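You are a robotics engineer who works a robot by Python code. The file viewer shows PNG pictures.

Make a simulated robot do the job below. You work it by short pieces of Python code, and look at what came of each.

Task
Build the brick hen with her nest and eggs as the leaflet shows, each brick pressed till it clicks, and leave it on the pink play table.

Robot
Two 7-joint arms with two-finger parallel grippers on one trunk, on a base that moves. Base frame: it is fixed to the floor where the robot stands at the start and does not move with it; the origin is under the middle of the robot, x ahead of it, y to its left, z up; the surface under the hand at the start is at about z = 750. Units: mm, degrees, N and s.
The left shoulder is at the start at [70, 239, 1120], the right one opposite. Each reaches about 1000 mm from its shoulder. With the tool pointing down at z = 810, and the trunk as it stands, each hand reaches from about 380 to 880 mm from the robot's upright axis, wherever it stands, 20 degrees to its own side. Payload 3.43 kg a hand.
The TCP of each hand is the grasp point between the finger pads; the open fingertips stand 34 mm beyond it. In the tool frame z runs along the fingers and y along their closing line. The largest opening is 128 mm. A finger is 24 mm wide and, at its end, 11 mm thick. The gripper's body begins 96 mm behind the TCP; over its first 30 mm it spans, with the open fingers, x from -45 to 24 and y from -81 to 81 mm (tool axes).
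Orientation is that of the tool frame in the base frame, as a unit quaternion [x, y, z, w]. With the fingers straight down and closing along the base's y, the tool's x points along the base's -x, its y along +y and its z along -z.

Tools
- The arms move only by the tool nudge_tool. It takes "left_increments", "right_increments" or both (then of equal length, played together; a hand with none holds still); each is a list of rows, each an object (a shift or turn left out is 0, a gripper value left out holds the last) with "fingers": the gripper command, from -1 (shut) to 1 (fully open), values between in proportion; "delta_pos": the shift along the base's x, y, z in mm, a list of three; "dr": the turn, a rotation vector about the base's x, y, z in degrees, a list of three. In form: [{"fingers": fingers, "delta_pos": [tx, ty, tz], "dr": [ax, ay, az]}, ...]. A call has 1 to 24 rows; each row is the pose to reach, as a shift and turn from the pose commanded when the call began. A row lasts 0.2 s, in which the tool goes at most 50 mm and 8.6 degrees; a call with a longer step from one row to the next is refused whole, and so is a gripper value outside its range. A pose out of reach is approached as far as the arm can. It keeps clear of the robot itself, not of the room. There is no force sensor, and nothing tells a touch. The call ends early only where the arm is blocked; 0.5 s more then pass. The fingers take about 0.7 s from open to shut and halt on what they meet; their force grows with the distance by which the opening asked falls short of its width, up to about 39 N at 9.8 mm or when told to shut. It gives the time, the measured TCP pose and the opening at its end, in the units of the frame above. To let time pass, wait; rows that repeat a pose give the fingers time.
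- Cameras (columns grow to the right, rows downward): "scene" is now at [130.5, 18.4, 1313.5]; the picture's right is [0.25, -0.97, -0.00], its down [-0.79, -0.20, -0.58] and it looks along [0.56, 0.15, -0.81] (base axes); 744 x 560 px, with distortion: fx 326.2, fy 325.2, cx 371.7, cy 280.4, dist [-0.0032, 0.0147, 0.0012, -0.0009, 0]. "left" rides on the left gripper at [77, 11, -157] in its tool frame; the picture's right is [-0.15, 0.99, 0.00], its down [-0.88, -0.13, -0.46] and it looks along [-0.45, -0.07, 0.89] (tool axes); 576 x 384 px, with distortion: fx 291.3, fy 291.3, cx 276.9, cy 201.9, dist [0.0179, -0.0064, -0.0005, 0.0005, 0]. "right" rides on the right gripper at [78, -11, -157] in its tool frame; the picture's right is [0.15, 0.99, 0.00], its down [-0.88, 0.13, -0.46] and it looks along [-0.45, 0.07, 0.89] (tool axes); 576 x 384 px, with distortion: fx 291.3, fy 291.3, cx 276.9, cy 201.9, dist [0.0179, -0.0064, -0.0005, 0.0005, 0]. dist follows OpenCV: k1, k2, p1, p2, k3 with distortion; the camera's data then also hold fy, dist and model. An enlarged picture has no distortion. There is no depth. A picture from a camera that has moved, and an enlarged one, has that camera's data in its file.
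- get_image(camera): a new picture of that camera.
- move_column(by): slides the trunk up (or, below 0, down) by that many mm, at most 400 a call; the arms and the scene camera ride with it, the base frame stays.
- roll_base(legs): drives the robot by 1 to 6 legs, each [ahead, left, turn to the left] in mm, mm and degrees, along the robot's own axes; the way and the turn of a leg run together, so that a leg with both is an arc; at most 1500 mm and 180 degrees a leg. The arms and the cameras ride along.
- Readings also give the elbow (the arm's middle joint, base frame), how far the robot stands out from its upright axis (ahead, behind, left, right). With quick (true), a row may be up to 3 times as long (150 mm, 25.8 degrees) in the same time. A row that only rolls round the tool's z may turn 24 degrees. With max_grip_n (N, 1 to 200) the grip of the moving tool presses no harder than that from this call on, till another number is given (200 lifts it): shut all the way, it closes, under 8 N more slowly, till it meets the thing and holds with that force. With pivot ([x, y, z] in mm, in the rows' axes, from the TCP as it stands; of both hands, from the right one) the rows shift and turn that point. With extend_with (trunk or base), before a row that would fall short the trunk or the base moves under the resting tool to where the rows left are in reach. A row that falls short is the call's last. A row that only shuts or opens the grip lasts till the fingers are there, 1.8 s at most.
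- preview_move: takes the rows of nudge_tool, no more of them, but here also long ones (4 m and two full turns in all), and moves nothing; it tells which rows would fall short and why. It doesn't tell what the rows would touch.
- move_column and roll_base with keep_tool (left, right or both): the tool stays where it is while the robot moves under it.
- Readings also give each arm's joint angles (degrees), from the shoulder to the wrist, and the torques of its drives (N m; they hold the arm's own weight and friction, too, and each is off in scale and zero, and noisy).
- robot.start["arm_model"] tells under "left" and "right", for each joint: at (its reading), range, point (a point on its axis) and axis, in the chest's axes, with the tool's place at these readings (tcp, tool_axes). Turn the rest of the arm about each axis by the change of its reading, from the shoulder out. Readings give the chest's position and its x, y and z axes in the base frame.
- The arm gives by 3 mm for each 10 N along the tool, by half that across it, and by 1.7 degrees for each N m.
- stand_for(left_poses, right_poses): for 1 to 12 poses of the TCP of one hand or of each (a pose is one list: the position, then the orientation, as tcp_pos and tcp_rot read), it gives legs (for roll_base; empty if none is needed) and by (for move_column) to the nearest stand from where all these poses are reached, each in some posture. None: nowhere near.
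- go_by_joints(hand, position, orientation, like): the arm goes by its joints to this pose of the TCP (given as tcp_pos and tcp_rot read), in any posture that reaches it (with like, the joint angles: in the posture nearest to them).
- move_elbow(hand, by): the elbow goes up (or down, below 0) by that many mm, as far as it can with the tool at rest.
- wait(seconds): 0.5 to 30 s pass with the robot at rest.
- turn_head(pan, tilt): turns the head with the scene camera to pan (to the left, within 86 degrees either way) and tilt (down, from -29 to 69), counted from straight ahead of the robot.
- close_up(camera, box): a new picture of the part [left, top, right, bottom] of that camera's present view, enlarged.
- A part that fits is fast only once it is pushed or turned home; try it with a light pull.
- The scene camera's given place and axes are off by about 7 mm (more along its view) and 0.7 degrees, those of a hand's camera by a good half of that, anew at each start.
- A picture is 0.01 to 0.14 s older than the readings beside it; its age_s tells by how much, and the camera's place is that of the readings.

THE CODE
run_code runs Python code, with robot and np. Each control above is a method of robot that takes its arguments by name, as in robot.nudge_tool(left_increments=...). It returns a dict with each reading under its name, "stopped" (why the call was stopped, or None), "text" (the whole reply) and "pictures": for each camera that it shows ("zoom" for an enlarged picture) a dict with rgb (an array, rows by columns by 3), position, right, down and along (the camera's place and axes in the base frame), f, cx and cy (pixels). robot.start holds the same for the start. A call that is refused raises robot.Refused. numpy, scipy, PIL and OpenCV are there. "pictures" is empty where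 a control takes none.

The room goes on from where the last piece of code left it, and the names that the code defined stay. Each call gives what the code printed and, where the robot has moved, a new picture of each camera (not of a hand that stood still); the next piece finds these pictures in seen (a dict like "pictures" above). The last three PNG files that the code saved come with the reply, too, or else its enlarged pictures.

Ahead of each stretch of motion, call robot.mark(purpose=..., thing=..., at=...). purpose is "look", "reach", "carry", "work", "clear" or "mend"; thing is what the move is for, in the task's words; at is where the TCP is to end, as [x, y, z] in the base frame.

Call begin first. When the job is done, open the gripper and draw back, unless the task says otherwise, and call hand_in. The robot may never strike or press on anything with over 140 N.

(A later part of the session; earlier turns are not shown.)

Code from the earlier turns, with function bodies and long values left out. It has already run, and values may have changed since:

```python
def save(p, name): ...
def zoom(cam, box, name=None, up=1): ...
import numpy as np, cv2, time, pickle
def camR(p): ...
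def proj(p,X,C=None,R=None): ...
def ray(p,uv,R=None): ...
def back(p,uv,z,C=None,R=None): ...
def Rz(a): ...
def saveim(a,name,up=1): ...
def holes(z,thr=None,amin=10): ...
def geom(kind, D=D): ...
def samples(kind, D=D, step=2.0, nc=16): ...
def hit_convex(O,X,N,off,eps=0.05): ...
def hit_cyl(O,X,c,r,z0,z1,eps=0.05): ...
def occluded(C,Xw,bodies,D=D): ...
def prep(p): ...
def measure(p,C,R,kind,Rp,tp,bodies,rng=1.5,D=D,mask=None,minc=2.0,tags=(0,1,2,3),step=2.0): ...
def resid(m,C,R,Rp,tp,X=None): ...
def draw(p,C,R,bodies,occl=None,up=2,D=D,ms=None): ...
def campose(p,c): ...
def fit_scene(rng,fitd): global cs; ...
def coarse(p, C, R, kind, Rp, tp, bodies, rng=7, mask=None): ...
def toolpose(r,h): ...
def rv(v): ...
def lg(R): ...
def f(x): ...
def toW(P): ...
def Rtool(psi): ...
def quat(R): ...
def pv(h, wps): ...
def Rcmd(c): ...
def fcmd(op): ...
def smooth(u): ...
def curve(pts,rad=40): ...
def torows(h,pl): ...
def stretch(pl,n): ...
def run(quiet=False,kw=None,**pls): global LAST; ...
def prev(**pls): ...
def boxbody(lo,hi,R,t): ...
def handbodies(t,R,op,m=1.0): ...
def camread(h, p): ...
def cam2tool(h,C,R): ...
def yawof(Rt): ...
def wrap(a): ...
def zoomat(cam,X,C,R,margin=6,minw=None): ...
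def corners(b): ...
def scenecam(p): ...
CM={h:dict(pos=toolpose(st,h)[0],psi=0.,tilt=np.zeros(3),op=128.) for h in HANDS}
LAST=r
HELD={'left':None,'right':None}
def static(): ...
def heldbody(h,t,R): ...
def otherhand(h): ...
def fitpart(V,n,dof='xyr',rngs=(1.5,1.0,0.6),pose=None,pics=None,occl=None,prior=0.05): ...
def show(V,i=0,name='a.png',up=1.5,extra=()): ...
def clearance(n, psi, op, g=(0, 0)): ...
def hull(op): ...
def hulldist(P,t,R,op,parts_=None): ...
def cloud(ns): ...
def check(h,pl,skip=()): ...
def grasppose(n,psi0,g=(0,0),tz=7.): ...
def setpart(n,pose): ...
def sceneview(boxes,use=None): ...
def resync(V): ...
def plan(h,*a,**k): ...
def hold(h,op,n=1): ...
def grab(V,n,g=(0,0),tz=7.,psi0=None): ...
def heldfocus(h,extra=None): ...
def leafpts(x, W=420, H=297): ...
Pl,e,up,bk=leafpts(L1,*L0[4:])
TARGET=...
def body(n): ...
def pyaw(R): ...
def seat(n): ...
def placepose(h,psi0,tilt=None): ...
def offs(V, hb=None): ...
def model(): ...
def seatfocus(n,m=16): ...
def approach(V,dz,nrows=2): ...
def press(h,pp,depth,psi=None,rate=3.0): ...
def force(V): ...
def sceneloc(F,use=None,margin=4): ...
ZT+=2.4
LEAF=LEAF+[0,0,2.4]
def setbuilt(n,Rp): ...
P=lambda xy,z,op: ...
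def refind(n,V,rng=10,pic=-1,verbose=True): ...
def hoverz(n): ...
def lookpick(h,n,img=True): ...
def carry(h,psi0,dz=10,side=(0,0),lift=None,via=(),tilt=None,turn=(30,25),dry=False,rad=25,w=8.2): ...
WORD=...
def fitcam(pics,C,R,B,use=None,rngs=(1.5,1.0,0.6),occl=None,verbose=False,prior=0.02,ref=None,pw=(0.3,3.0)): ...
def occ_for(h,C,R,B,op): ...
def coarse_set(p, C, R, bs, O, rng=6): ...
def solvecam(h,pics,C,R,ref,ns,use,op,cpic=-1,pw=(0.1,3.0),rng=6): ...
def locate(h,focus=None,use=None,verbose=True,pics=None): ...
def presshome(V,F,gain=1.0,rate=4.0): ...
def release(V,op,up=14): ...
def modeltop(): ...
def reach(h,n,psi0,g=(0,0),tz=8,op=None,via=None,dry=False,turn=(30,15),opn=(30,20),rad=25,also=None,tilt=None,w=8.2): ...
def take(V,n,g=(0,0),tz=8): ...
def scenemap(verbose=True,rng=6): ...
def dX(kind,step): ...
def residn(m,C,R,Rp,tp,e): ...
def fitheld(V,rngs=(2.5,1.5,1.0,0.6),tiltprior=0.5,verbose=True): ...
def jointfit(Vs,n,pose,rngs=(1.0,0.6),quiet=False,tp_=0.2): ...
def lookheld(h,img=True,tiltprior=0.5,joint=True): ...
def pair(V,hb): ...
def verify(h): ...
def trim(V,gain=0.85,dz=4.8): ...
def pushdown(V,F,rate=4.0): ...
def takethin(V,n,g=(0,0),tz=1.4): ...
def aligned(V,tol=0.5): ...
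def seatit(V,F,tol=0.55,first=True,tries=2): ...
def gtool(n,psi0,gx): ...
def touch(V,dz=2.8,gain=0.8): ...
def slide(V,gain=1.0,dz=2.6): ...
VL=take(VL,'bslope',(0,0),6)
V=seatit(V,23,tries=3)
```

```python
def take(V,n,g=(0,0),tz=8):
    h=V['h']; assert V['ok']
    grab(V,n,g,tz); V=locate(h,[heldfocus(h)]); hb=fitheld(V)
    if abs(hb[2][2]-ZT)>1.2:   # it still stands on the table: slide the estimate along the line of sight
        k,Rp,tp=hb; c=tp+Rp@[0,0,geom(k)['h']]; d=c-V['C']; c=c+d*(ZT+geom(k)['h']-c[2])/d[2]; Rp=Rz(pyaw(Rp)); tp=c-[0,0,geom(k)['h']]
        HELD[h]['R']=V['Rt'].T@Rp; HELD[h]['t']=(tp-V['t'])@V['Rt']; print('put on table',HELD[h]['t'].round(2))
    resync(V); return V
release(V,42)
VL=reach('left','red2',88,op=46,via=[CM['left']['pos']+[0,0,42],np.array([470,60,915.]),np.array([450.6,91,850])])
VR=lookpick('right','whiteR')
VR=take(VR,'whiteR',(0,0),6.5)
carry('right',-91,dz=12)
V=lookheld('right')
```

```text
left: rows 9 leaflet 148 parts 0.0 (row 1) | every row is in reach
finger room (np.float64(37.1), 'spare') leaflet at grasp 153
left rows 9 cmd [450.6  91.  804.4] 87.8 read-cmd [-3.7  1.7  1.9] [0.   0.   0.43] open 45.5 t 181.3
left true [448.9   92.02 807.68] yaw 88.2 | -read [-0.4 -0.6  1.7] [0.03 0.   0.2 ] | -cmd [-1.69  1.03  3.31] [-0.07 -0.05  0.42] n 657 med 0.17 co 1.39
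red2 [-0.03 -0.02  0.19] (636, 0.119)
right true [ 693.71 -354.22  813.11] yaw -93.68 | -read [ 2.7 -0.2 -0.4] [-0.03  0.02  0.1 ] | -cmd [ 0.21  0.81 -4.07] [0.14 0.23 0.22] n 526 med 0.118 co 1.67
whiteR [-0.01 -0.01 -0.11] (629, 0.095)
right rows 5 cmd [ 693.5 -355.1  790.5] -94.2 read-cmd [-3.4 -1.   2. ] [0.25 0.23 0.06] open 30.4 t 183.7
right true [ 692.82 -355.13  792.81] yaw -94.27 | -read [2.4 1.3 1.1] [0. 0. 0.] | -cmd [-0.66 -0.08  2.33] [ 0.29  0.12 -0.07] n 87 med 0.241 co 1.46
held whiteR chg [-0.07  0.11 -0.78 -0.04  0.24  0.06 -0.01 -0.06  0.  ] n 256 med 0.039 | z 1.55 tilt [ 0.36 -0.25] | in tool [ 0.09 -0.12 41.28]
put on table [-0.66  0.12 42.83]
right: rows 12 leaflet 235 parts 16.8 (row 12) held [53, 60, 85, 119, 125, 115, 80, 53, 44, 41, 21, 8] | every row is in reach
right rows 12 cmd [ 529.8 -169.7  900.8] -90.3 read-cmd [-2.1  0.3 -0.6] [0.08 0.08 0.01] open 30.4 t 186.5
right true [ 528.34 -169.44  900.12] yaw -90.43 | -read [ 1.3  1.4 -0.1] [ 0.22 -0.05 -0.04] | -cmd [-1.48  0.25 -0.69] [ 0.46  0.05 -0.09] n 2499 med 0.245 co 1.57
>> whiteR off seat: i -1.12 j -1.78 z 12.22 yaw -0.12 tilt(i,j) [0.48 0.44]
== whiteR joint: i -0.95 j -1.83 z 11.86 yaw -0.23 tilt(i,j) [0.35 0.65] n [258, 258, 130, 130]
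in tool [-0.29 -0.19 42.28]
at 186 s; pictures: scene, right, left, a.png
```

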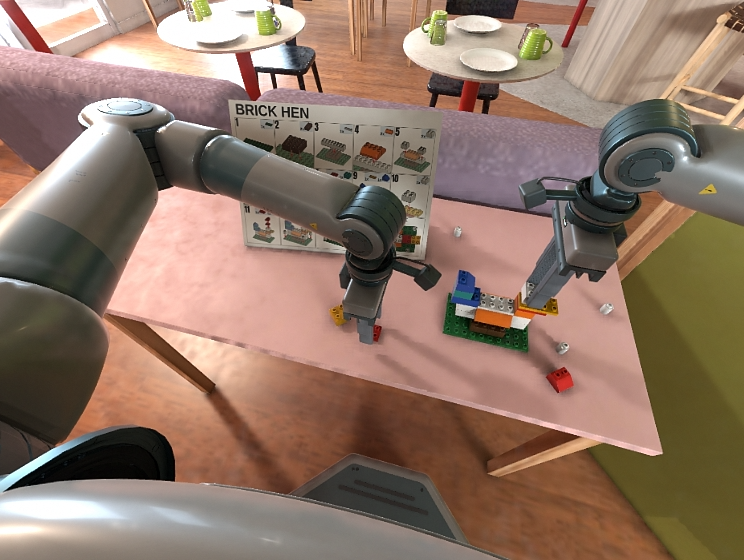

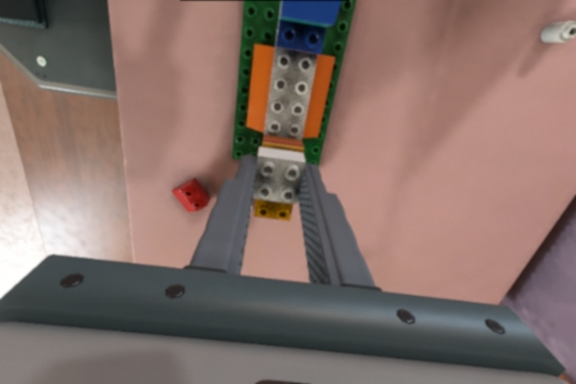

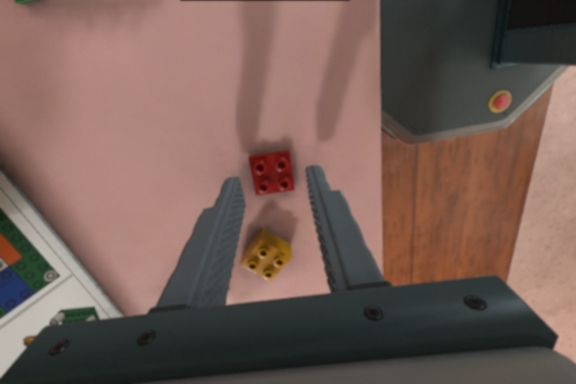

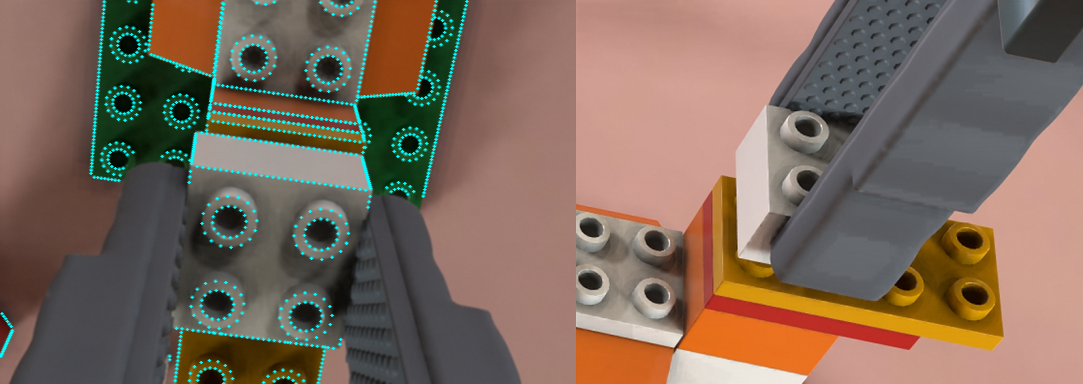

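```python
V=seatit(V,29,tries=3)
```

```text
right rows 3 cmd [ 529.8 -169.9  891.1] -90.3 read-cmd [-0.2 -1.1  0.1] [ 0.08  0.08 -0.04] open 30.4 t 187.3
right true [ 530.72 -170.13  892.15] yaw -90.4 | -read [1.3 1.1 0.2] [ 0.21 -0.1   0.03] | -cmd [ 0.95 -0.19  1.09] [ 0.42 -0.06 -0.11] n 2365 med 0.249 co 1.61
>> whiteR off seat: i -0.45 j 0.70 z 4.31 yaw -0.17 tilt(i,j) [0.44 0.37]
== whiteR joint: i -0.30 j 0.67 z 4.00 yaw -0.25 tilt(i,j) [0.3 0.5] n [258, 258, 130, 130]
in tool [-0.24 -0.16 42.16]
give 1.09 mm ~ 4 N
right rows 2 cmd [ 528.  -169.9  890.7] -90.1 read-cmd [ 1.6 -0.5  0.3] [ 0.08 -0.08  0.25] open 30.4 t 188.1
right true [ 530.01 -170.49  891.47] yaw -90.13 | -read [ 2.8  0.4 -0. ] [ 0.15 -0.11 -0.13] | -cmd [ 2.01 -0.56  0.73] [ 0.41 -0.11 -0.05] n 2361 med 0.231 co 1.63
>> whiteR off seat: i -0.06 j -0.03 z 3.61 yaw 0.13 tilt(i,j) [0.44 0.41]
== whiteR joint: i 0.13 j -0.03 z 3.20 yaw 0.06 tilt(i,j) [0.31 0.49] n [257, 258, 133, 133]
in tool [-0.3  -0.19 42.29]
give 0.73 mm ~ 2 N
right rows 3 cmd [ 528.  -169.9  879.6] -90.1 read-cmd [ 0.6 -1.7  8.2] [-0.   -0.16  0.25] open 30.4 t 188.9
right true [ 530.03 -170.36  887.88] yaw -90.13 | -read [ 2.7  1.5 -0.7] [ 0.21 -0.02 -0.18] | -cmd [ 2.02 -0.43  8.31] [ 0.21 -0.17 -0.04] n 2356 med 0.221 co 1.67
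>> whiteR off seat: i 0.05 j 0.06 z -0.13 yaw 0.14 tilt(i,j) [0.14 0.3 ]
== whiteR joint: i 0.12 j 0.02 z -0.31 yaw 0.06 tilt(i,j) [0.09 0.42] n [227, 227, 103, 103]
in tool [-0.27 -0.19 42.21]
give 8.31 mm ~ 28 N
hand went down 3.59
at 189 s; pictures: scene, right, a.png
```

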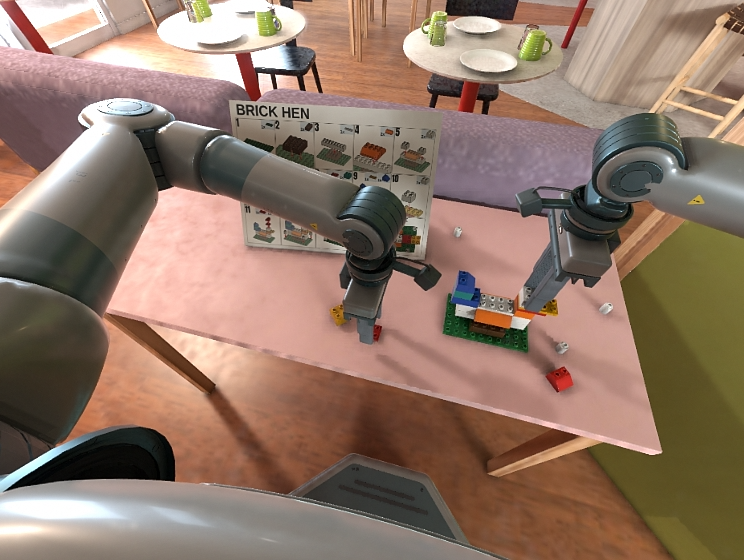

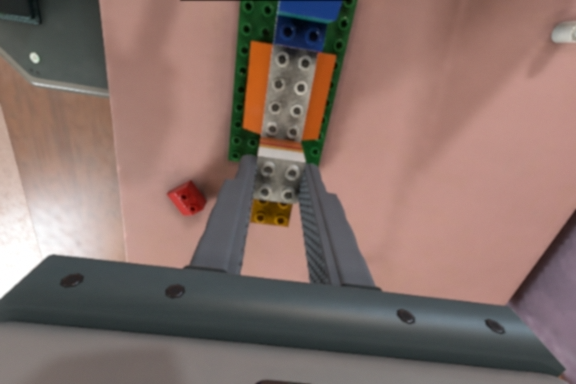

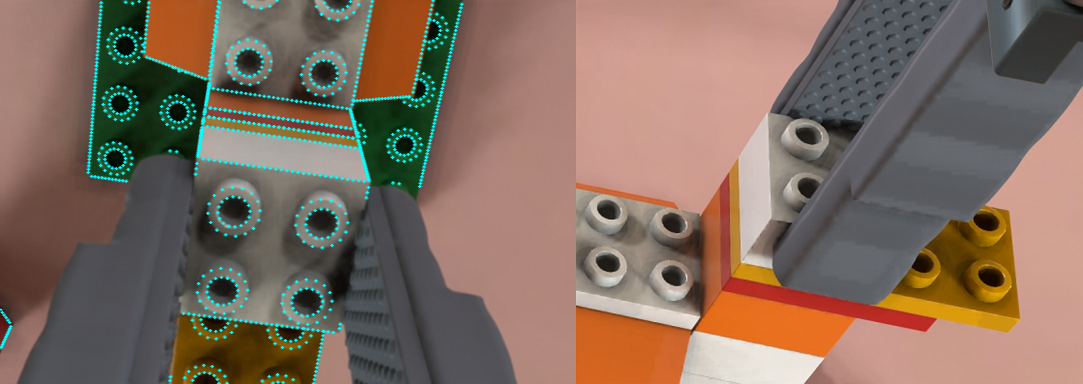

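```python
p=seen['scene']; C,R=scenecam(p)
print('wall foot',back(p,[(590,438),(630,490),(675,553)],0,C,R).round())
print(LAST['right_elbow'],LAST['stands out'])
release(V,42)
pl=reach('right','rslope',36,g=(-1,0),op=46,dry=True,via=[CM['right']['pos']+[0,0,42],np.array([455,-250,915.]),np.array([439,-254,850])],turn=(28,20))
saveim(np.zeros((8,8,3)),'a.png')
```

```text
wall foot [[ 604. -711.    0.]
 [ 466. -816.    0.]
 [ 329. -907.    0.]]
[441.5, -495.9, 1081.5] [562.0, 299.0, 498.0, 570.0]
right: rows 19 leaflet 222 parts 0.0 (row 1) | every row is in reach
finger room (np.float64(24.0), 'eggB') leaflet at grasp 323
at 190 s; pictures: scene, right, a.png
```

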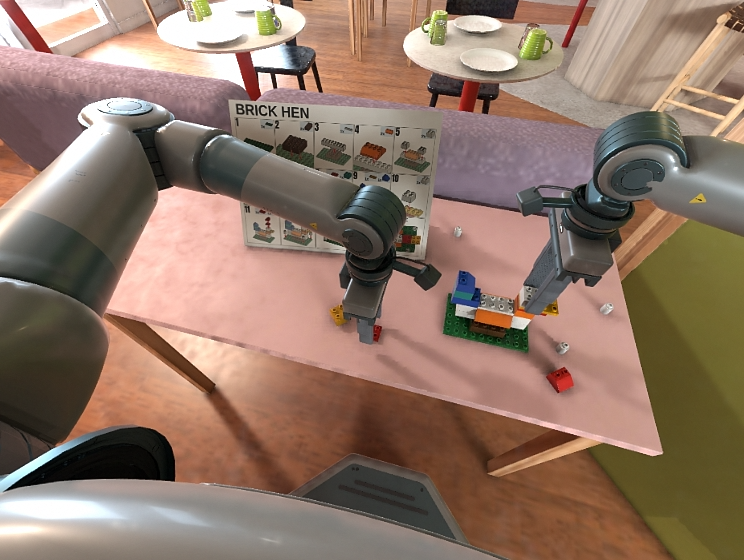

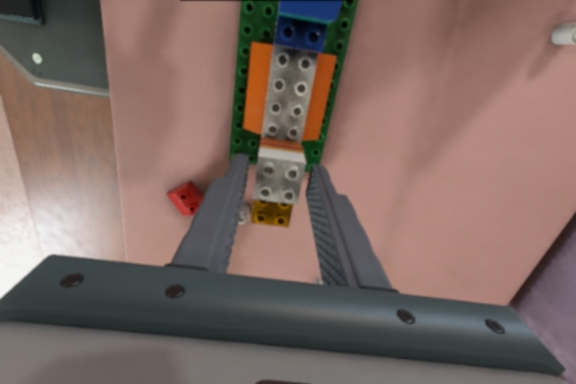

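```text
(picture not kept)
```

```python
def hull(op):
    return [([-13,op/2,-96],[13,op/2+12,34]),([-13,-op/2-12,-96],[13,-op/2,34]),([-14,op/2,-96],[14,op/2+18,4]),([-14,-op/2-18,-96],[14,-op/2,4]),([-45,-max(66,op/2+17),-126],[24,max(66,op/2+17),-96]),([-48,-72,-165],[36,72,-120]),([30,-40,-215],[105,40,-135]),([-50,-50,-300],[50,50,-160])]
def rowclear(h,pl,ns=None):
    P=cloud(ns or model()); q0=CM[h]; out=[]
    for q in pl:
        d=[]
        for a in (0.33,0.67,1):
            m={k:q0[k]*(1-a)+q[k]*a for k in q}; d.append(hulldist(P,m['pos'],Rcmd(m),m['op'] if m['op']>0 else LAST[h+'_opening']))
        out.append(int(min(d))); q0=q
    return out
via=[CM['right']['pos']+[0,0,42],np.array([455,-250,915.]),np.array([439,-254,850])]
cl=rowclear('right',pl); print(cl)
if min(cl[3:])>12:
    V=reach('right','rslope',36,g=(-1,0),op=46,via=via,turn=(28,20))
    V=take(V,'rslope',(-1,0),5.5)
    c=CM['right']['pos']
    pl=plan('right',[c+[0,-5,50],np.array([480,-385,880.])],-25,turn=(40,5)); check('right',pl); print(rowclear('right',pl))
    show(V,0,'a.png',1.0,[heldbody('right',V['t'],V['Rt'])])
```

```text
[3, 8, 21, 21, 20, 19, 21, 26, 32, 37, 41, 46, 49, 54, 59, 65, 69, 67, 60]
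right: rows 19 leaflet 225 parts 3.3 (row 1) | every row is in reach
finger room (np.float64(24.0), 'eggB') leaflet at grasp 323
right rows 19 cmd [ 439.5 -253.5  817.2] 36.3 read-cmd [ 0.5 -1.5 -0.3] [0.22 0.07 0.18] open 46.6 t 194.3
right true [ 440.33 -255.84  818.4 ] yaw 36.45 | -read [-0.5 -0.   0.7] [0.02 0.05 0.09] | -cmd [ 0.81 -2.35  1.22] [0.23 0.16 0.15] n 561 med 0.147 co 1.41
rslope [-0.03 -0.02  0.04] (608, 0.104)
right rows 5 cmd [ 439.5 -253.5  789.5] 36.3 read-cmd [-0.5  0.7 -1.7] [0.   0.   0.14] open 30.7 t 195.7
right true [ 438.91 -253.59  788.76] yaw 36.3 | -read [ 0.  -0.7 -0.5] [-0.   -0.   -0.01] | -cmd [-0.58 -0.08 -0.72] [ 0.02  0.15 -0.03] n 26 med 0.086 co 0
held rslope chg [ 0.19  0.19  0.75 -0.06  0.1  -0.04 -0.02 -0.02  0.02] n 198 med 0.07 | z 0.03 tilt [0.25 0.03] | in tool [ 0.75  0.05 38.75]
right: rows 10 leaflet 325 parts 38.6 (row 1) held [34, 42, 52, 56, 61, 69, 81, 96, 112, 122] | every row is in reach
[53, 61, 74, 73, 74, 79, 88, 101, 117, 131]
at 196 s; pictures: scene, right, a.png
```

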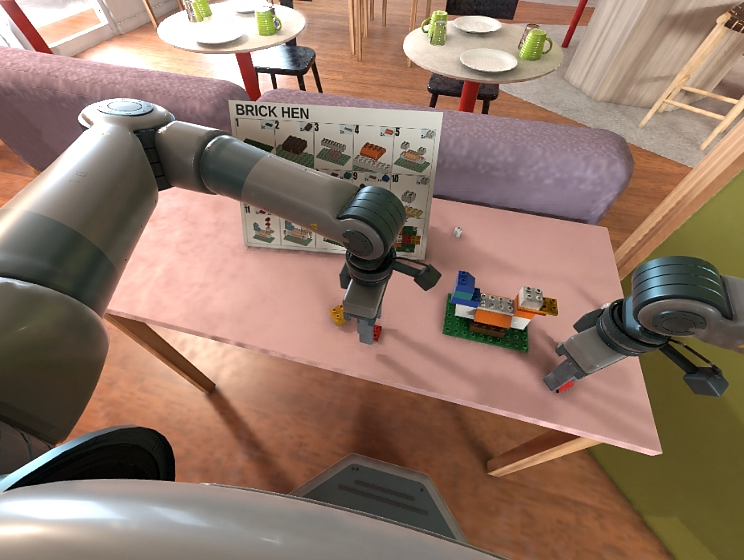

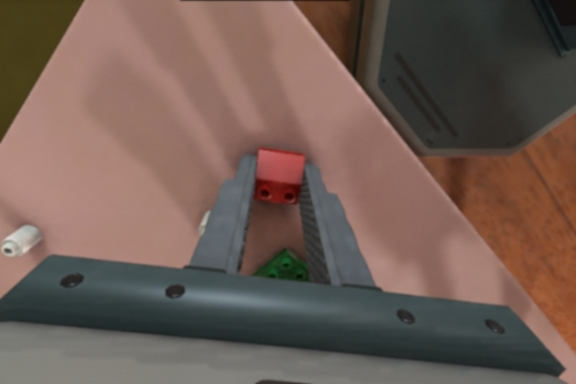

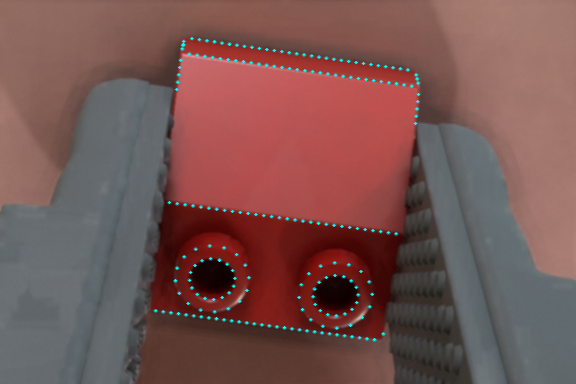

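```python
robot.mark(purpose='carry',thing=WORD['rslope'],at=[480,-385,880])
run(right=pl)
VL=lookpick('left','red2')
VL=takethin(VL,'red2',(0,0),tz=1.8)
pl=carry('left',89,dz=12,dry=True); print(rowclear('left',pl))
```

```text
right rows 10 cmd [ 480. -385.  880.] -25.0 read-cmd [ 1.   0.1 -0.3] [-0.09  0.14  0.04] open 30.7 t 198.2
left true [448.6   91.81 807.62] yaw 88.24 | -read [ 1.3 -0.6  2.2] [ 0.03 -0.01  0.15] | -cmd [-1.99  0.82  3.24] [-0.06 -0.14  0.46] n 653 med 0.179 co 1.41
red2 [-0.03 -0.02  0.03] (637, 0.128)
left rows 3 cmd [450.5  90.9 785.8] 88.0 read-cmd [-0.1  0.1 -0.9] [0.   0.16 0.22] open 45.5 t 199.2
left true [452.09  89.83 784.59] yaw 88.17 | -read [2.3 1.2 0.7] [ 0.06 -0.03  0.11] | -cmd [ 1.55 -1.12 -1.19] [ 0.04 -0.    0.17] n 493 med 0.113 co 1.49
tips over table 0.61
left rows 3 cmd [452.1  89.8 785.8] 88.2 read-cmd [-1.   1.5  0. ] [ 0.08  0.08 -0.28] open 30.4 t 200.0
left true [451.84  89.38 787.08] yaw 87.71 | -read [ 0.8 -0.7  0.5] [-0. -0. -0.] | -cmd [-0.24 -0.45  1.3 ] [ 0.    0.04 -0.46] n 81 med 0.154 co 1.38
held red2 chg [ 0.04 -0.18  0.68 -0.46 -0.05  0.01 -0.05 -0.05  0.03] n 229 med 0.048 | z 1.99 tilt [-0.01  0.46] | in tool [-0.86 -0.05 35.12]
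tips over table 3.10
left: rows 13 leaflet 173 parts 9.1 (row 13) held [34, 45, 72, 106, 103, 67, 36, 23, 26, 36, 29, 20, 8] | every row is in reach
[67, 84, 111, 120, 101, 64, 32, 21, 22, 37, 30, 21, 9]
at 200 s; pictures: scene, right, left, a.png
```

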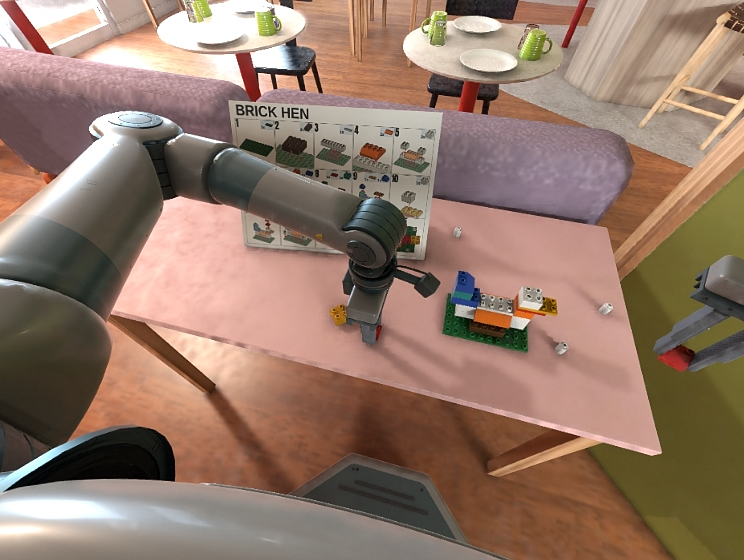

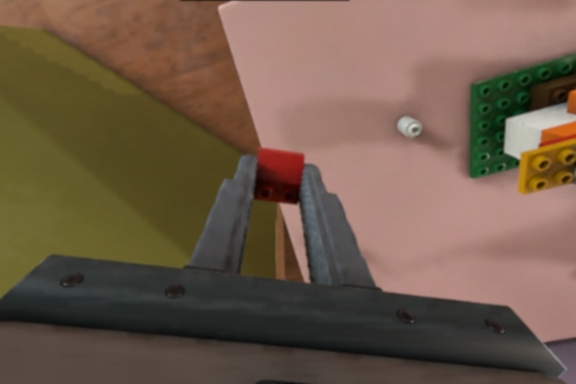

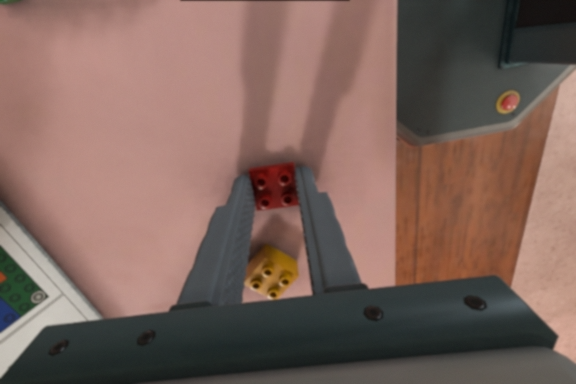

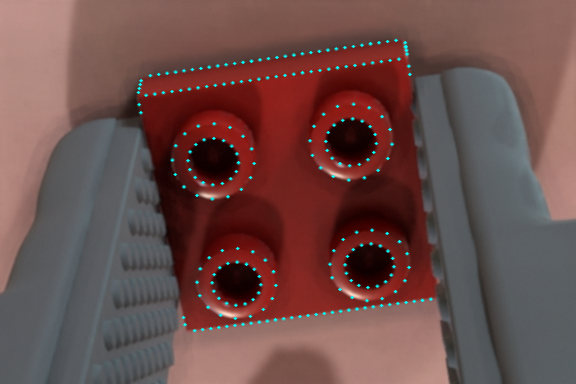

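```python
carry('left',89,dz=12,lift=935)
V=lookheld('left')
```

```text
left: rows 13 leaflet 173 parts 9.1 (row 13) held [34, 46, 73, 108, 108, 71, 41, 26, 27, 37, 30, 20, 8] | every row is in reach
left rows 13 cmd [ 529.9 -171.2  912.3] 89.9 read-cmd [ 0.2  0.2 -1.5] [ 0.08  0.24 -0.04] open 30.4 t 203.1
left true [ 530.09 -172.36  909.31] yaw 89.52 | -read [ 1.3 -1.2  1. ] [ 0.17 -0.1  -0.26] | -cmd [ 0.2  -1.14 -2.99] [ 0.12 -0.16 -0.36] n 1966 med 0.257 co 1.5
>> red2 off seat: i 1.18 j 0.34 z 9.17 yaw -0.37 tilt(i,j) [-0.46 -0.29]
== red2 joint: i 1.06 j 0.30 z 8.93 yaw -0.28 tilt(i,j) [-0.29 -0.11] n [229, 229, 114, 114]
in tool [-0.87 -0.04 35.2 ]
at 203 s; pictures: scene, left, a.png
```

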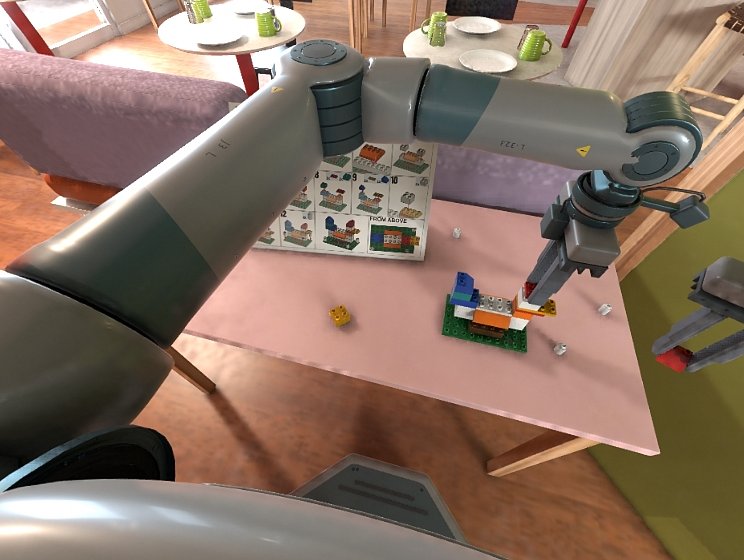

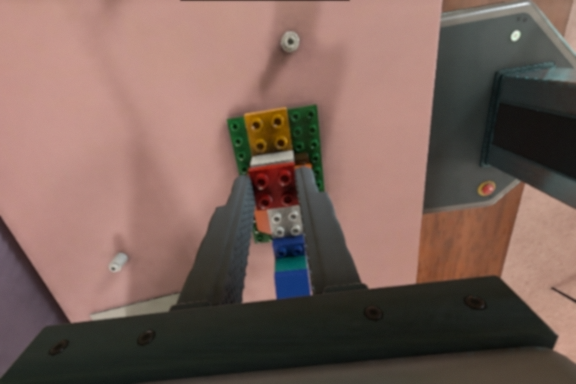

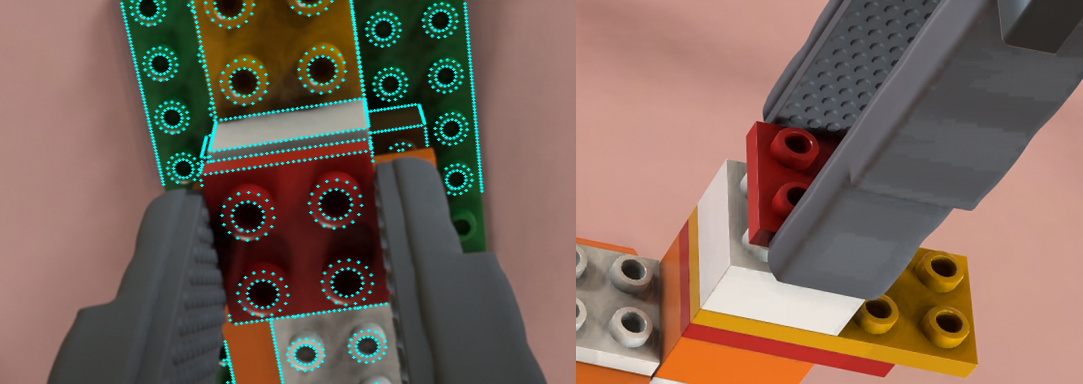

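```python
V=seatit(V,28,tries=3)
```

```text
left rows 3 cmd [ 529.9 -171.5  903.2] 89.7 read-cmd [-1.7  1.6  1.8] [0.08 0.08 0.64] open 30.4 t 204.0
left true [ 529.89 -171.26  904.03] yaw 90.12 | -read [ 2.  -0.9  0.1] [ 0.26 -0.12 -0.14] | -cmd [-0.04  0.2   0.85] [ 0.19 -0.1   0.44] n 1858 med 0.279 co 1.47
>> red2 off seat: i 0.01 j 0.08 z 3.88 yaw 0.29 tilt(i,j) [-0.39 -0.1 ]
== red2 joint: i -0.09 j 0.05 z 3.68 yaw 0.36 tilt(i,j) [-0.22  0.06] n [229, 229, 114, 114]
in tool [-8.800e-01 -3.000e-02  3.518e+01]
give 0.85 mm ~ 3 N
left rows 3 cmd [ 529.9 -171.5  892. ] 89.7 read-cmd [-2.5  2.2  8.1] [-0.08 -0.08  0.64] open 30.4 t 204.8
left true [ 529.81 -171.12  900.26] yaw 90.06 | -read [ 1.2 -1.1 -0.4] [ 0.21 -0.08 -0.12] | -cmd [-0.13  0.33  8.3 ] [-0.01 -0.16  0.38] n 1805 med 0.286 co 1.48
>> red2 off seat: i -0.13 j 0.04 z -0.04 yaw 0.22 tilt(i,j) [-0.39 -0.07]
== red2 joint: i -0.13 j -0.00 z -0.02 yaw 0.29 tilt(i,j) [-0.2   0.09] n [229, 229, 114, 114]
in tool [-9.00e-01 -3.00e-02  3.51e+01]
give 8.30 mm ~ 28 N
hand went down 3.77
at 205 s; pictures: scene, left, a.png
```

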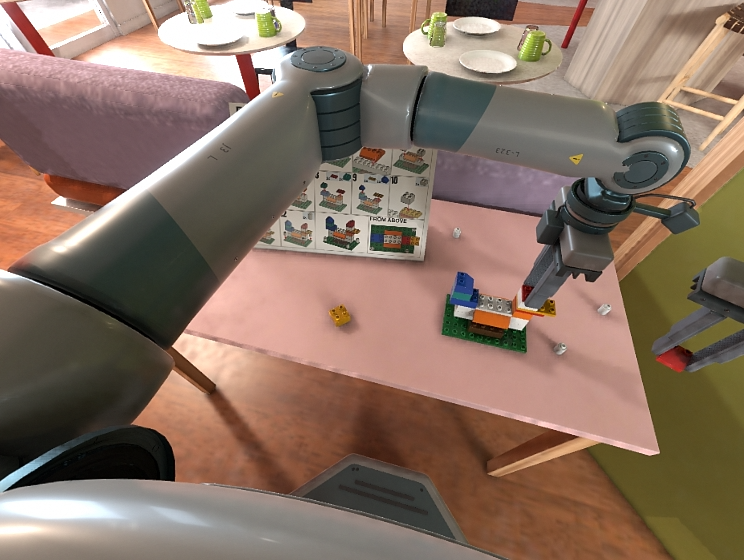

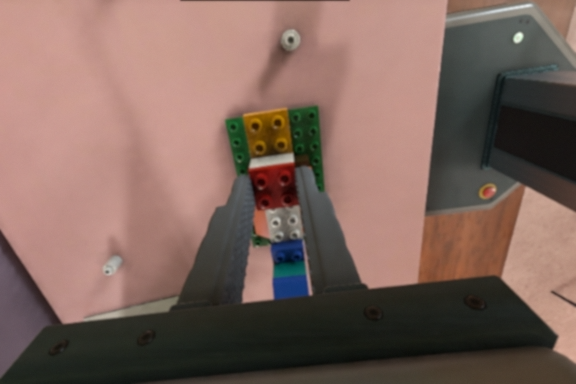

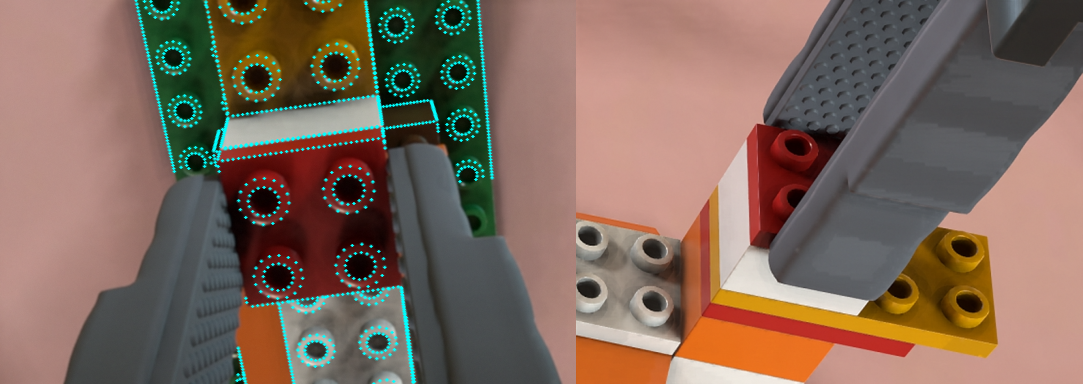

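```python
release(V,42)
c=CM['left']['pos']
pl=plan('left',[c+[0,0,55],np.array([450,250,960.])],45,op=128,turn=(60,10),opn=(60,10),rad=30); check('left',pl); print(rowclear('left',pl))
robot.mark(purpose='clear',thing=WORD['red2'],at=[450,250,960])
run(left=pl)
pp,psi=placepose('right',-90)
pl=plan('right',[np.array([505,-290,945.]),pp+[0,0,42],pp+[0,0,13]],psi,turn=(0,25),rad=25); check('right',pl); print(rowclear('right',pl))
robot.mark(purpose='carry',thing=WORD['rslope'],at=pp.tolist())
run(right=pl)
V=lookheld('right')
```

```text
left: rows 14 leaflet 181 parts 5.3 (row 1) | every row is in reach
[5, 18, 38, 52, 46, 46, 50, 70, 96, 124, 155, 185, 211, 229]
left rows 14 cmd [450. 250. 960.] 45.0 read-cmd [-1.7  1.  -2.4] [-0.11 -0.04  0.39] open 127.9 t 210.1
right: rows 11 leaflet 248 parts 13.8 (row 11) held [116, 112, 96, 84, 75, 65, 52, 38, 36, 22, 9] | every row is in reach
[126, 106, 90, 81, 75, 69, 55, 43, 40, 26, 13]
right rows 11 cmd [ 529.9 -171.1  923.3] -90.2 read-cmd [ 2.7 -0.5  0.6] [0.16 0.16 0.32] open 30.7 t 213.6
right true [ 532.58 -171.13  924.07] yaw -90.17 | -read [ 2.9 -0.2  0.4] [ 0.13 -0.09 -0.12] | -cmd [ 2.7  -0.02  0.74] [ 0.36 -0.11  0.07] n 2547 med 0.265 co 1.55
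>> rslope off seat: i -0.63 j 2.62 z 14.52 yaw 0.10 tilt(i,j) [ 0.25 -0.01]
== rslope joint: i -0.44 j 2.62 z 14.06 yaw 0.05 tilt(i,j) [0.24 0.07] n [199, 198, 75, 75]
in tool [ 0.95 -0.1  38.44]
at 214 s; pictures: scene, right, left, a.png
```

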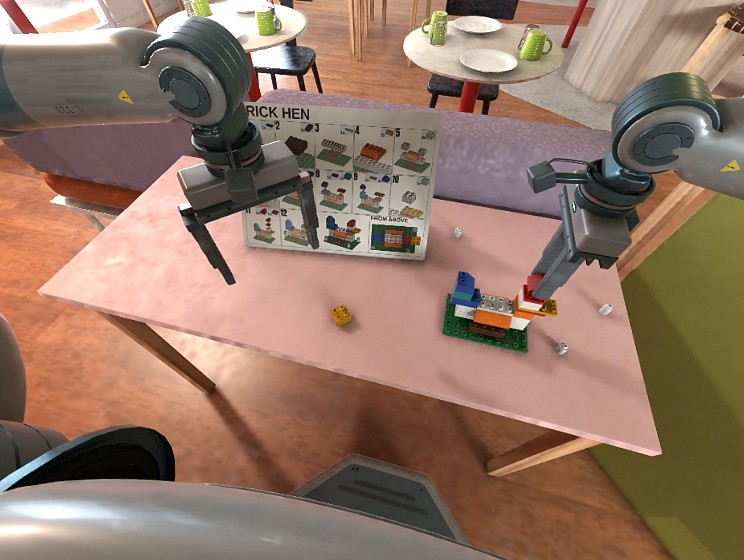

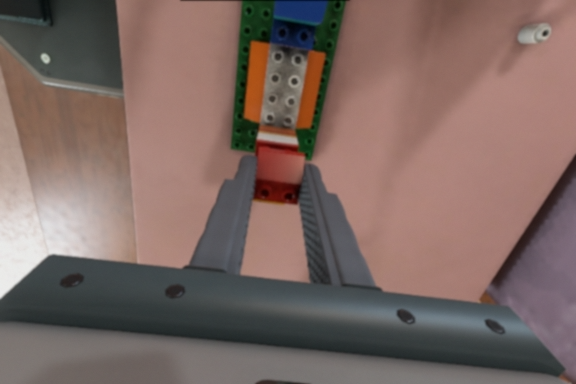

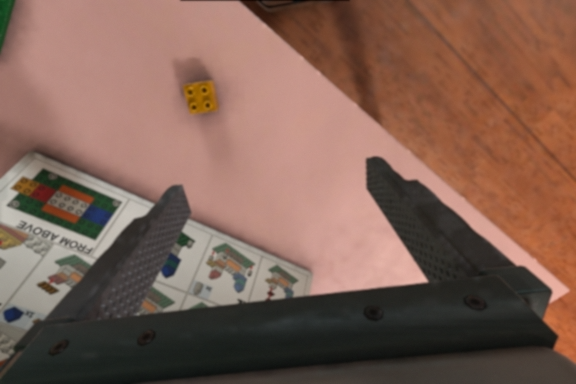

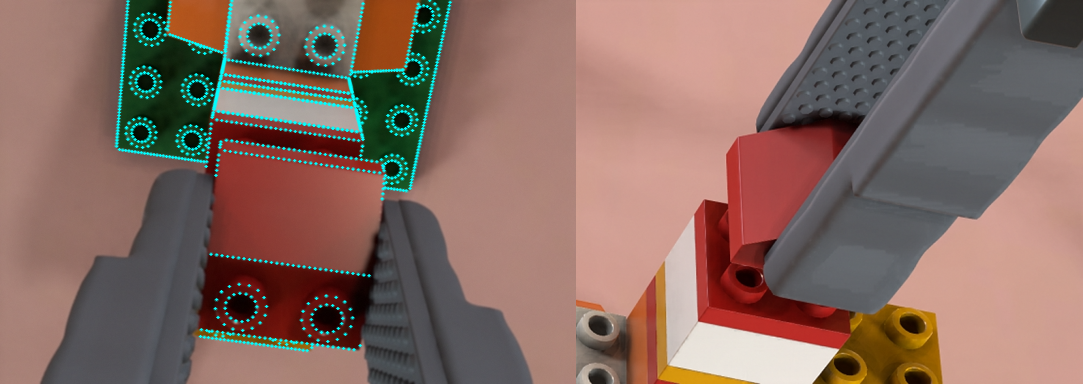

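```python
V=seatit(V,29,tries=3)
```

```text
right rows 3 cmd [ 530.5 -171.3  912.8] -90.2 read-cmd [-1.4  0.6  0.7] [0.16 0.16 0.28] open 30.7 t 214.6
right true [ 530.06 -171.4   913.78] yaw -90.27 | -read [2.  0.3 1.1] [-0.02 -0.11 -0.31] | -cmd [-0.48 -0.13  0.97] [ 0.33 -0.07 -0.07] n 2556 med 0.246 co 1.57
>> rslope off seat: i -0.32 j -0.01 z 4.36 yaw -0.08 tilt(i,j) [-0.04  0.24]
== rslope joint: i -0.03 j -0.01 z 3.62 yaw -0.12 tilt(i,j) [0.11 0.37] n [199, 198, 75, 75]
in tool [ 0.85 -0.19 38.59]
give 0.97 mm ~ 3 N
right rows 3 cmd [ 530.5 -171.3  901.5] -90.2 read-cmd [-2.   0.2  9.5] [-0.   -0.16  0.2 ] open 30.7 t 215.4
right true [ 530.09 -171.2   910.24] yaw -90.3 | -read [ 1.1 -0.3 -0. ] [ 0.11 -0.02 -0.33] | -cmd [-0.46  0.07  8.77] [ 0.11 -0.19 -0.09] n 2546 med 0.242 co 1.58
>> rslope off seat: i -0.56 j 0.00 z 0.96 yaw -0.21 tilt(i,j) [0.15 0.41]
== rslope joint: i -0.09 j 0.05 z 0.01 yaw -0.21 tilt(i,j) [0.06 0.4 ] n [201, 199, 75, 70]
in tool [ 0.86 -0.24 38.65]
give 8.77 mm ~ 29 N
hand went down 3.55
at 215 s; pictures: scene, right, a.png
```

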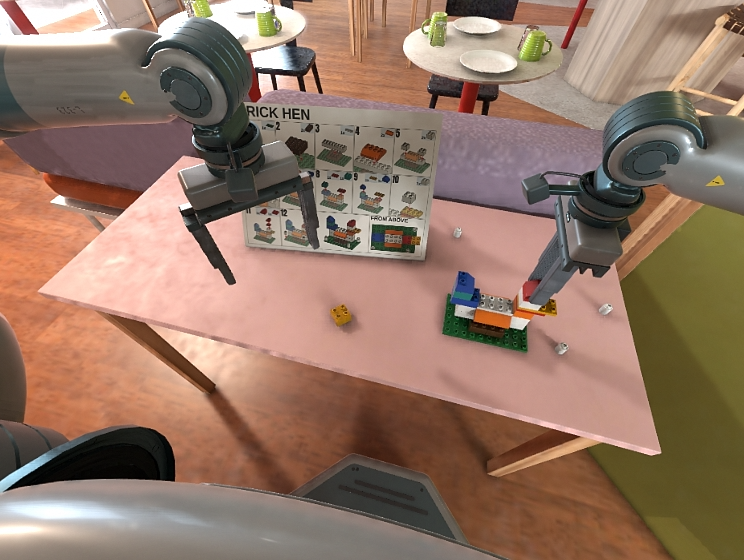

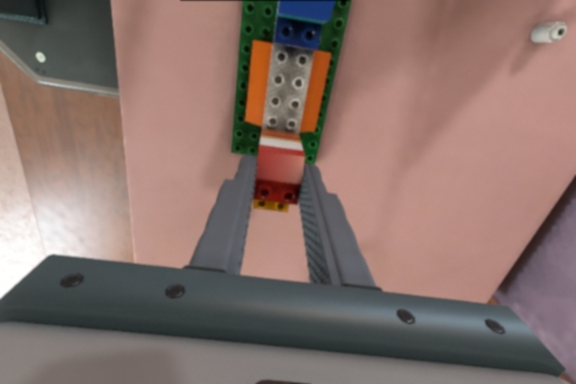

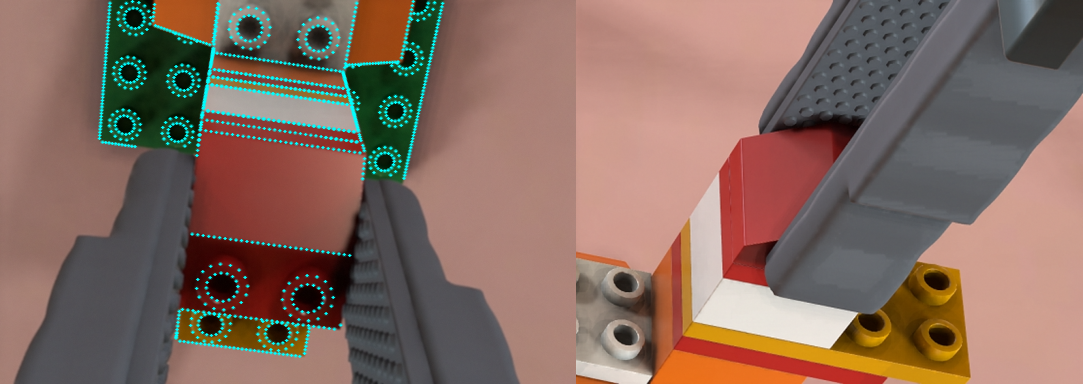

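```python
release(V,42)
def tiltv(psi,lean): return lean*(Rz(psi)@[0,1.,0])    # lean>0: the hand leans away from its camera side
def eggpose(bottom,psi,lean,tz=8.,gx=0.):
    R=rv(tiltv(psi,lean))@Rtool(psi); tip=bottom+[0,0,tz]+Rtool(psi)@[gx,0,0]
    return tip-34*R[:,2],R
Pm=cloud([n for n in model() if n!='green']); Pg=cloud(['green'])
print('pick: (psi: hen, leaflet)')
for n,lean in (('eggB',-18),('eggB',0),('eggC',0),('eggC',-18),('eggA',15),('eggA',0)):
    out=[]
    for psi in (-135,-110,-90,-60,-45,-20,0,20,40):
        t,R=eggpose(body(n)[2],psi,lean); out.append('%d: %.0f,%.0f'%(psi,hulldist(Pm,t,R,32),hulldist(LEAF,t,R,32)))
    print(n,lean,' | '.join(out))
TARGET.update(eggC=(0,0,6.4,0,1),eggB=(8,0,6.4,0,1),eggA=(9,5,6.4,0,1))
for n,leans,gx in (('eggC',(0,-8,-18),2),('eggB',(-15,-18,-22),3),('eggA',(12,15,18),-2)):
    for lean in leans:
        t,R=eggpose(seat(n)[0],0,lean,8,gx); print('place',n,lean,[round(hulldist(Pm,t,R,op),1) for op in (15,24)],'studs',round(hulldist(Pg,t,R,15),1),round(hulldist(Pg,t,R,24),1))
saveim(np.zeros((8,8,3)),'a.png')
```

```text
pick: (psi: hen, leaflet)
eggB -18 -135: 0,200 | -110: 0,200 | -90: 0,213 | -60: 0,257 | -45: 0,272 | -20: 9,289 | 0: 16,291 | 20: 35,294 | 40: 47,301
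eggB 0 -135: 25,259 | -110: 32,258 | -90: 30,261 | -60: 14,281 | -45: 10,282 | -20: 9,280 | 0: 9,273 | 20: 0,277 | 40: 13,292
eggC 0 -135: 97,296 | -110: 99,300 | -90: 83,295 | -60: 88,307 | -45: 82,322 | -20: 103,328 | 0: 98,322 | 20: 99,316 | 40: 97,322
eggC -18 -135: 89,244 | -110: 70,240 | -90: 35,237 | -60: 29,268 | -45: 33,296 | -20: 68,323 | 0: 79,334 | 20: 98,343 | 40: 105,350
eggA 15 -135: 105,11 | -110: 125,21 | -90: 146,22 | -60: 163,11 | -45: 165,22 | -20: 165,28 | 0: 174,8 | 20: 166,0 | 40: 163,0
eggA 0 -135: 137,0 | -110: 136,0 | -90: 148,0 | -60: 140,0 | -45: 133,9 | -20: 116,0 | 0: 122,5 | 20: 116,0 | 40: 124,0
place eggC 0 [np.float64(12.2), np.float64(10.3)] studs 4.0 4.0
place eggC -8 [np.float64(14.5), np.float64(10.4)] studs 3.6 3.6
place eggC -18 [np.float64(15.4), np.float64(12.0)] studs 2.9 2.9
place eggB -15 [np.float64(4.8), np.float64(0.3)] studs 3.4 3.4
place eggB -18 [np.float64(4.8), np.float64(0.3)] studs 3.3 3.3
place eggB -22 [np.float64(4.8), np.float64(0.4)] studs 3.0 3.0
place eggA 12 [np.float64(15.0), np.float64(10.7)] studs 3.3 3.3
place eggA 15 [np.float64(15.2), np.float64(11.3)] studs 3.1 3.1
place eggA 18 [np.float64(15.4), np.float64(12.0)] studs 2.9 2.9
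at 217 s; pictures: scene, right, a.png
```

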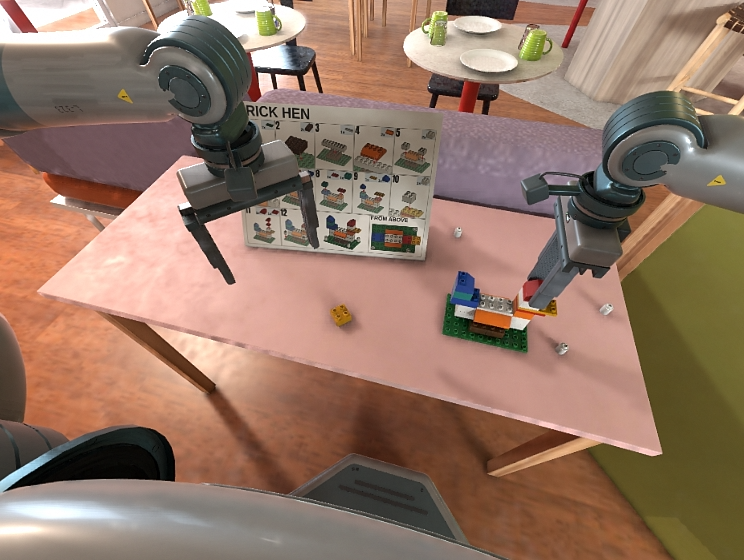

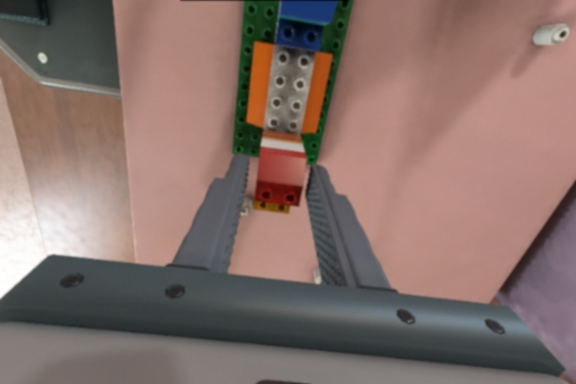

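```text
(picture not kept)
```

```python
b=Pl[0]+[0,0,2.4]
side=np.array([b+up*u*303+(bk*200-up*303*u)*w*1.0 for u in np.linspace(0,1,40) for w in np.linspace(0,1,30)])
LEAF=np.vstack([LEAF,side])
for lean in (15,20,25):
    out=[]
    for psi in (-110,-100,-90,-80,-70,-60,-45,-30,-20):
        t,R=eggpose(body('eggA')[2],psi,lean,8,-2); out.append('%d: %.0f'%(psi,hulldist(LEAF,t,R,32)))
    print('eggA pick',lean,' | '.join(out))
for lean in (-15,-20):
  for psi in (0,15,25,35,45):
    t,R=eggpose(seat('eggB')[0],psi,lean,8,2); t2,R2=eggpose(body('eggB')[2],psi,lean,8,2)
    print('place eggB',lean,psi,[round(hulldist(Pm,t,R,op),1) for op in (15,24)],'studs',round(hulldist(Pg,t,R,15),1),'pick',round(hulldist(Pm,t2,R2,32)))
for lean in (20,25):
  for psi in (0,-20,-40):
    t,R=eggpose(seat('eggA')[0],psi,lean,8,-2); print('place eggA',lean,psi,[round(hulldist(Pm,t,R,op),1) for op in (15,24)],'studs',round(hulldist(Pg,t,R,15),1),pv('right',[(t+[0,0,150],R),(t,R)])[:150])
saveim(np.zeros((8,8,3)),'a.png')
```

```text
eggA pick 15 -110: 23 | -100: 25 | -90: 24 | -80: 21 | -70: 16 | -60: 13 | -45: 22 | -30: 27 | -20: 19
eggA pick 20 -110: 40 | -100: 42 | -90: 42 | -80: 38 | -70: 32 | -60: 27 | -45: 27 | -30: 34 | -20: 25
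eggA pick 25 -110: 57 | -100: 60 | -90: 59 | -80: 55 | -70: 49 | -60: 43 | -45: 37 | -30: 37 | -20: 32
place eggB -15 0 [np.float64(4.8), np.float64(0.3)] studs 3.1 pick 13
place eggB -15 15 [np.float64(4.2), np.float64(3.9)] studs 2.1 pick 25
place eggB -15 25 [np.float64(7.3), np.float64(7.3)] studs 1.5 pick 36
place eggB -15 35 [np.float64(7.7), np.float64(7.7)] studs 0.9 pick 43
place eggB -15 45 [np.float64(5.2), np.float64(4.1)] studs 0.6 pick 47
place eggB -20 0 [np.float64(4.8), np.float64(0.3)] studs 2.8 pick 20
place eggB -20 15 [np.float64(4.6), np.float64(4.3)] studs 1.5 pick 36
place eggB -20 25 [np.float64(7.7), np.float64(7.7)] studs 0.7 pick 44
place eggB -20 35 [np.float64(8.5), np.float64(8.5)] studs 0.0 pick 49
place eggB -20 45 [np.float64(5.9), np.float64(4.9)] studs 0.0 pick 53
place eggA 20 0 [np.float64(15.5), np.float64(12.6)] studs 2.8 every row is in reach
place eggA 20 -20 [np.float64(18.6), np.float64(15.8)] studs 4.8 every row is in reach
place eggA 20 -40 [np.float64(16.6), np.float64(16.8)] studs 5.1 every row is in reach
place eggA 25 0 [np.float64(15.5), np.float64(14.5)] studs 2.5 every row is in reach
place eggA 25 -20 [np.float64(18.6), np.float64(16.2)] studs 4.9 every row is in reach
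place eggA 25 -40 [np.float64(16.9), np.float64(17.2)] studs 5.0 every row is in reach
at 217 s; pictures: scene, a.png
```

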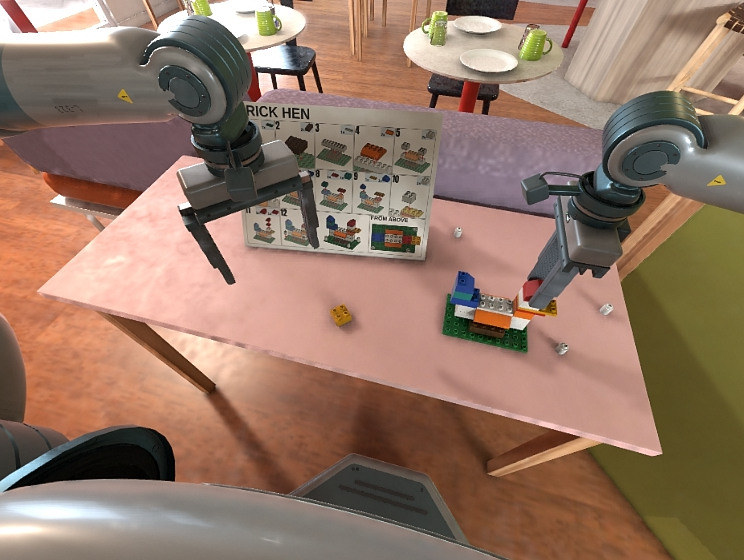

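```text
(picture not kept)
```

```python
c=CM['right']['pos']
via=[c+[0,0,45],np.array([605,-340,935.]),np.array([616,-357,855])]
pl=reach('right','eggC',0,op=32,via=via,dry=True,turn=(35,20)); cl=rowclear('right',pl); print(cl)
assert min(cl[3:])>12
V=reach('right','eggC',0,op=32,via=via,turn=(35,20))
```

```text
right: rows 15 leaflet 233 parts 4.7 (row 1) | every row is in reach
finger room (np.float64(110.7), 'eggB') leaflet at grasp 322
[4, 8, 21, 33, 51, 66, 81, 94, 103, 113, 117, 117, 117, 118, 111]
right: rows 15 leaflet 233 parts 4.7 (row 1) | every row is in reach
finger room (np.float64(110.7), 'eggB') leaflet at grasp 322
right rows 15 cmd [ 616.  -356.9  817.2] 0.0 read-cmd [-3.5  1.2 -0.7] [0.23 0.23 0.23] open 31.6 t 220.1
right true [ 612.96 -356.97  816.83] yaw 0.01 | -read [ 1.  -1.1  0.5] [ 0.07 -0.01 -0.15] | -cmd [-3.08 -0.06 -0.35] [0.35 0.41 0.01] n 367 med 0.249 co 1.3
eggC [ 0.04 -0.   -6.79] (175, 0.197)
at 220 s; pictures: scene, right, a.png
```

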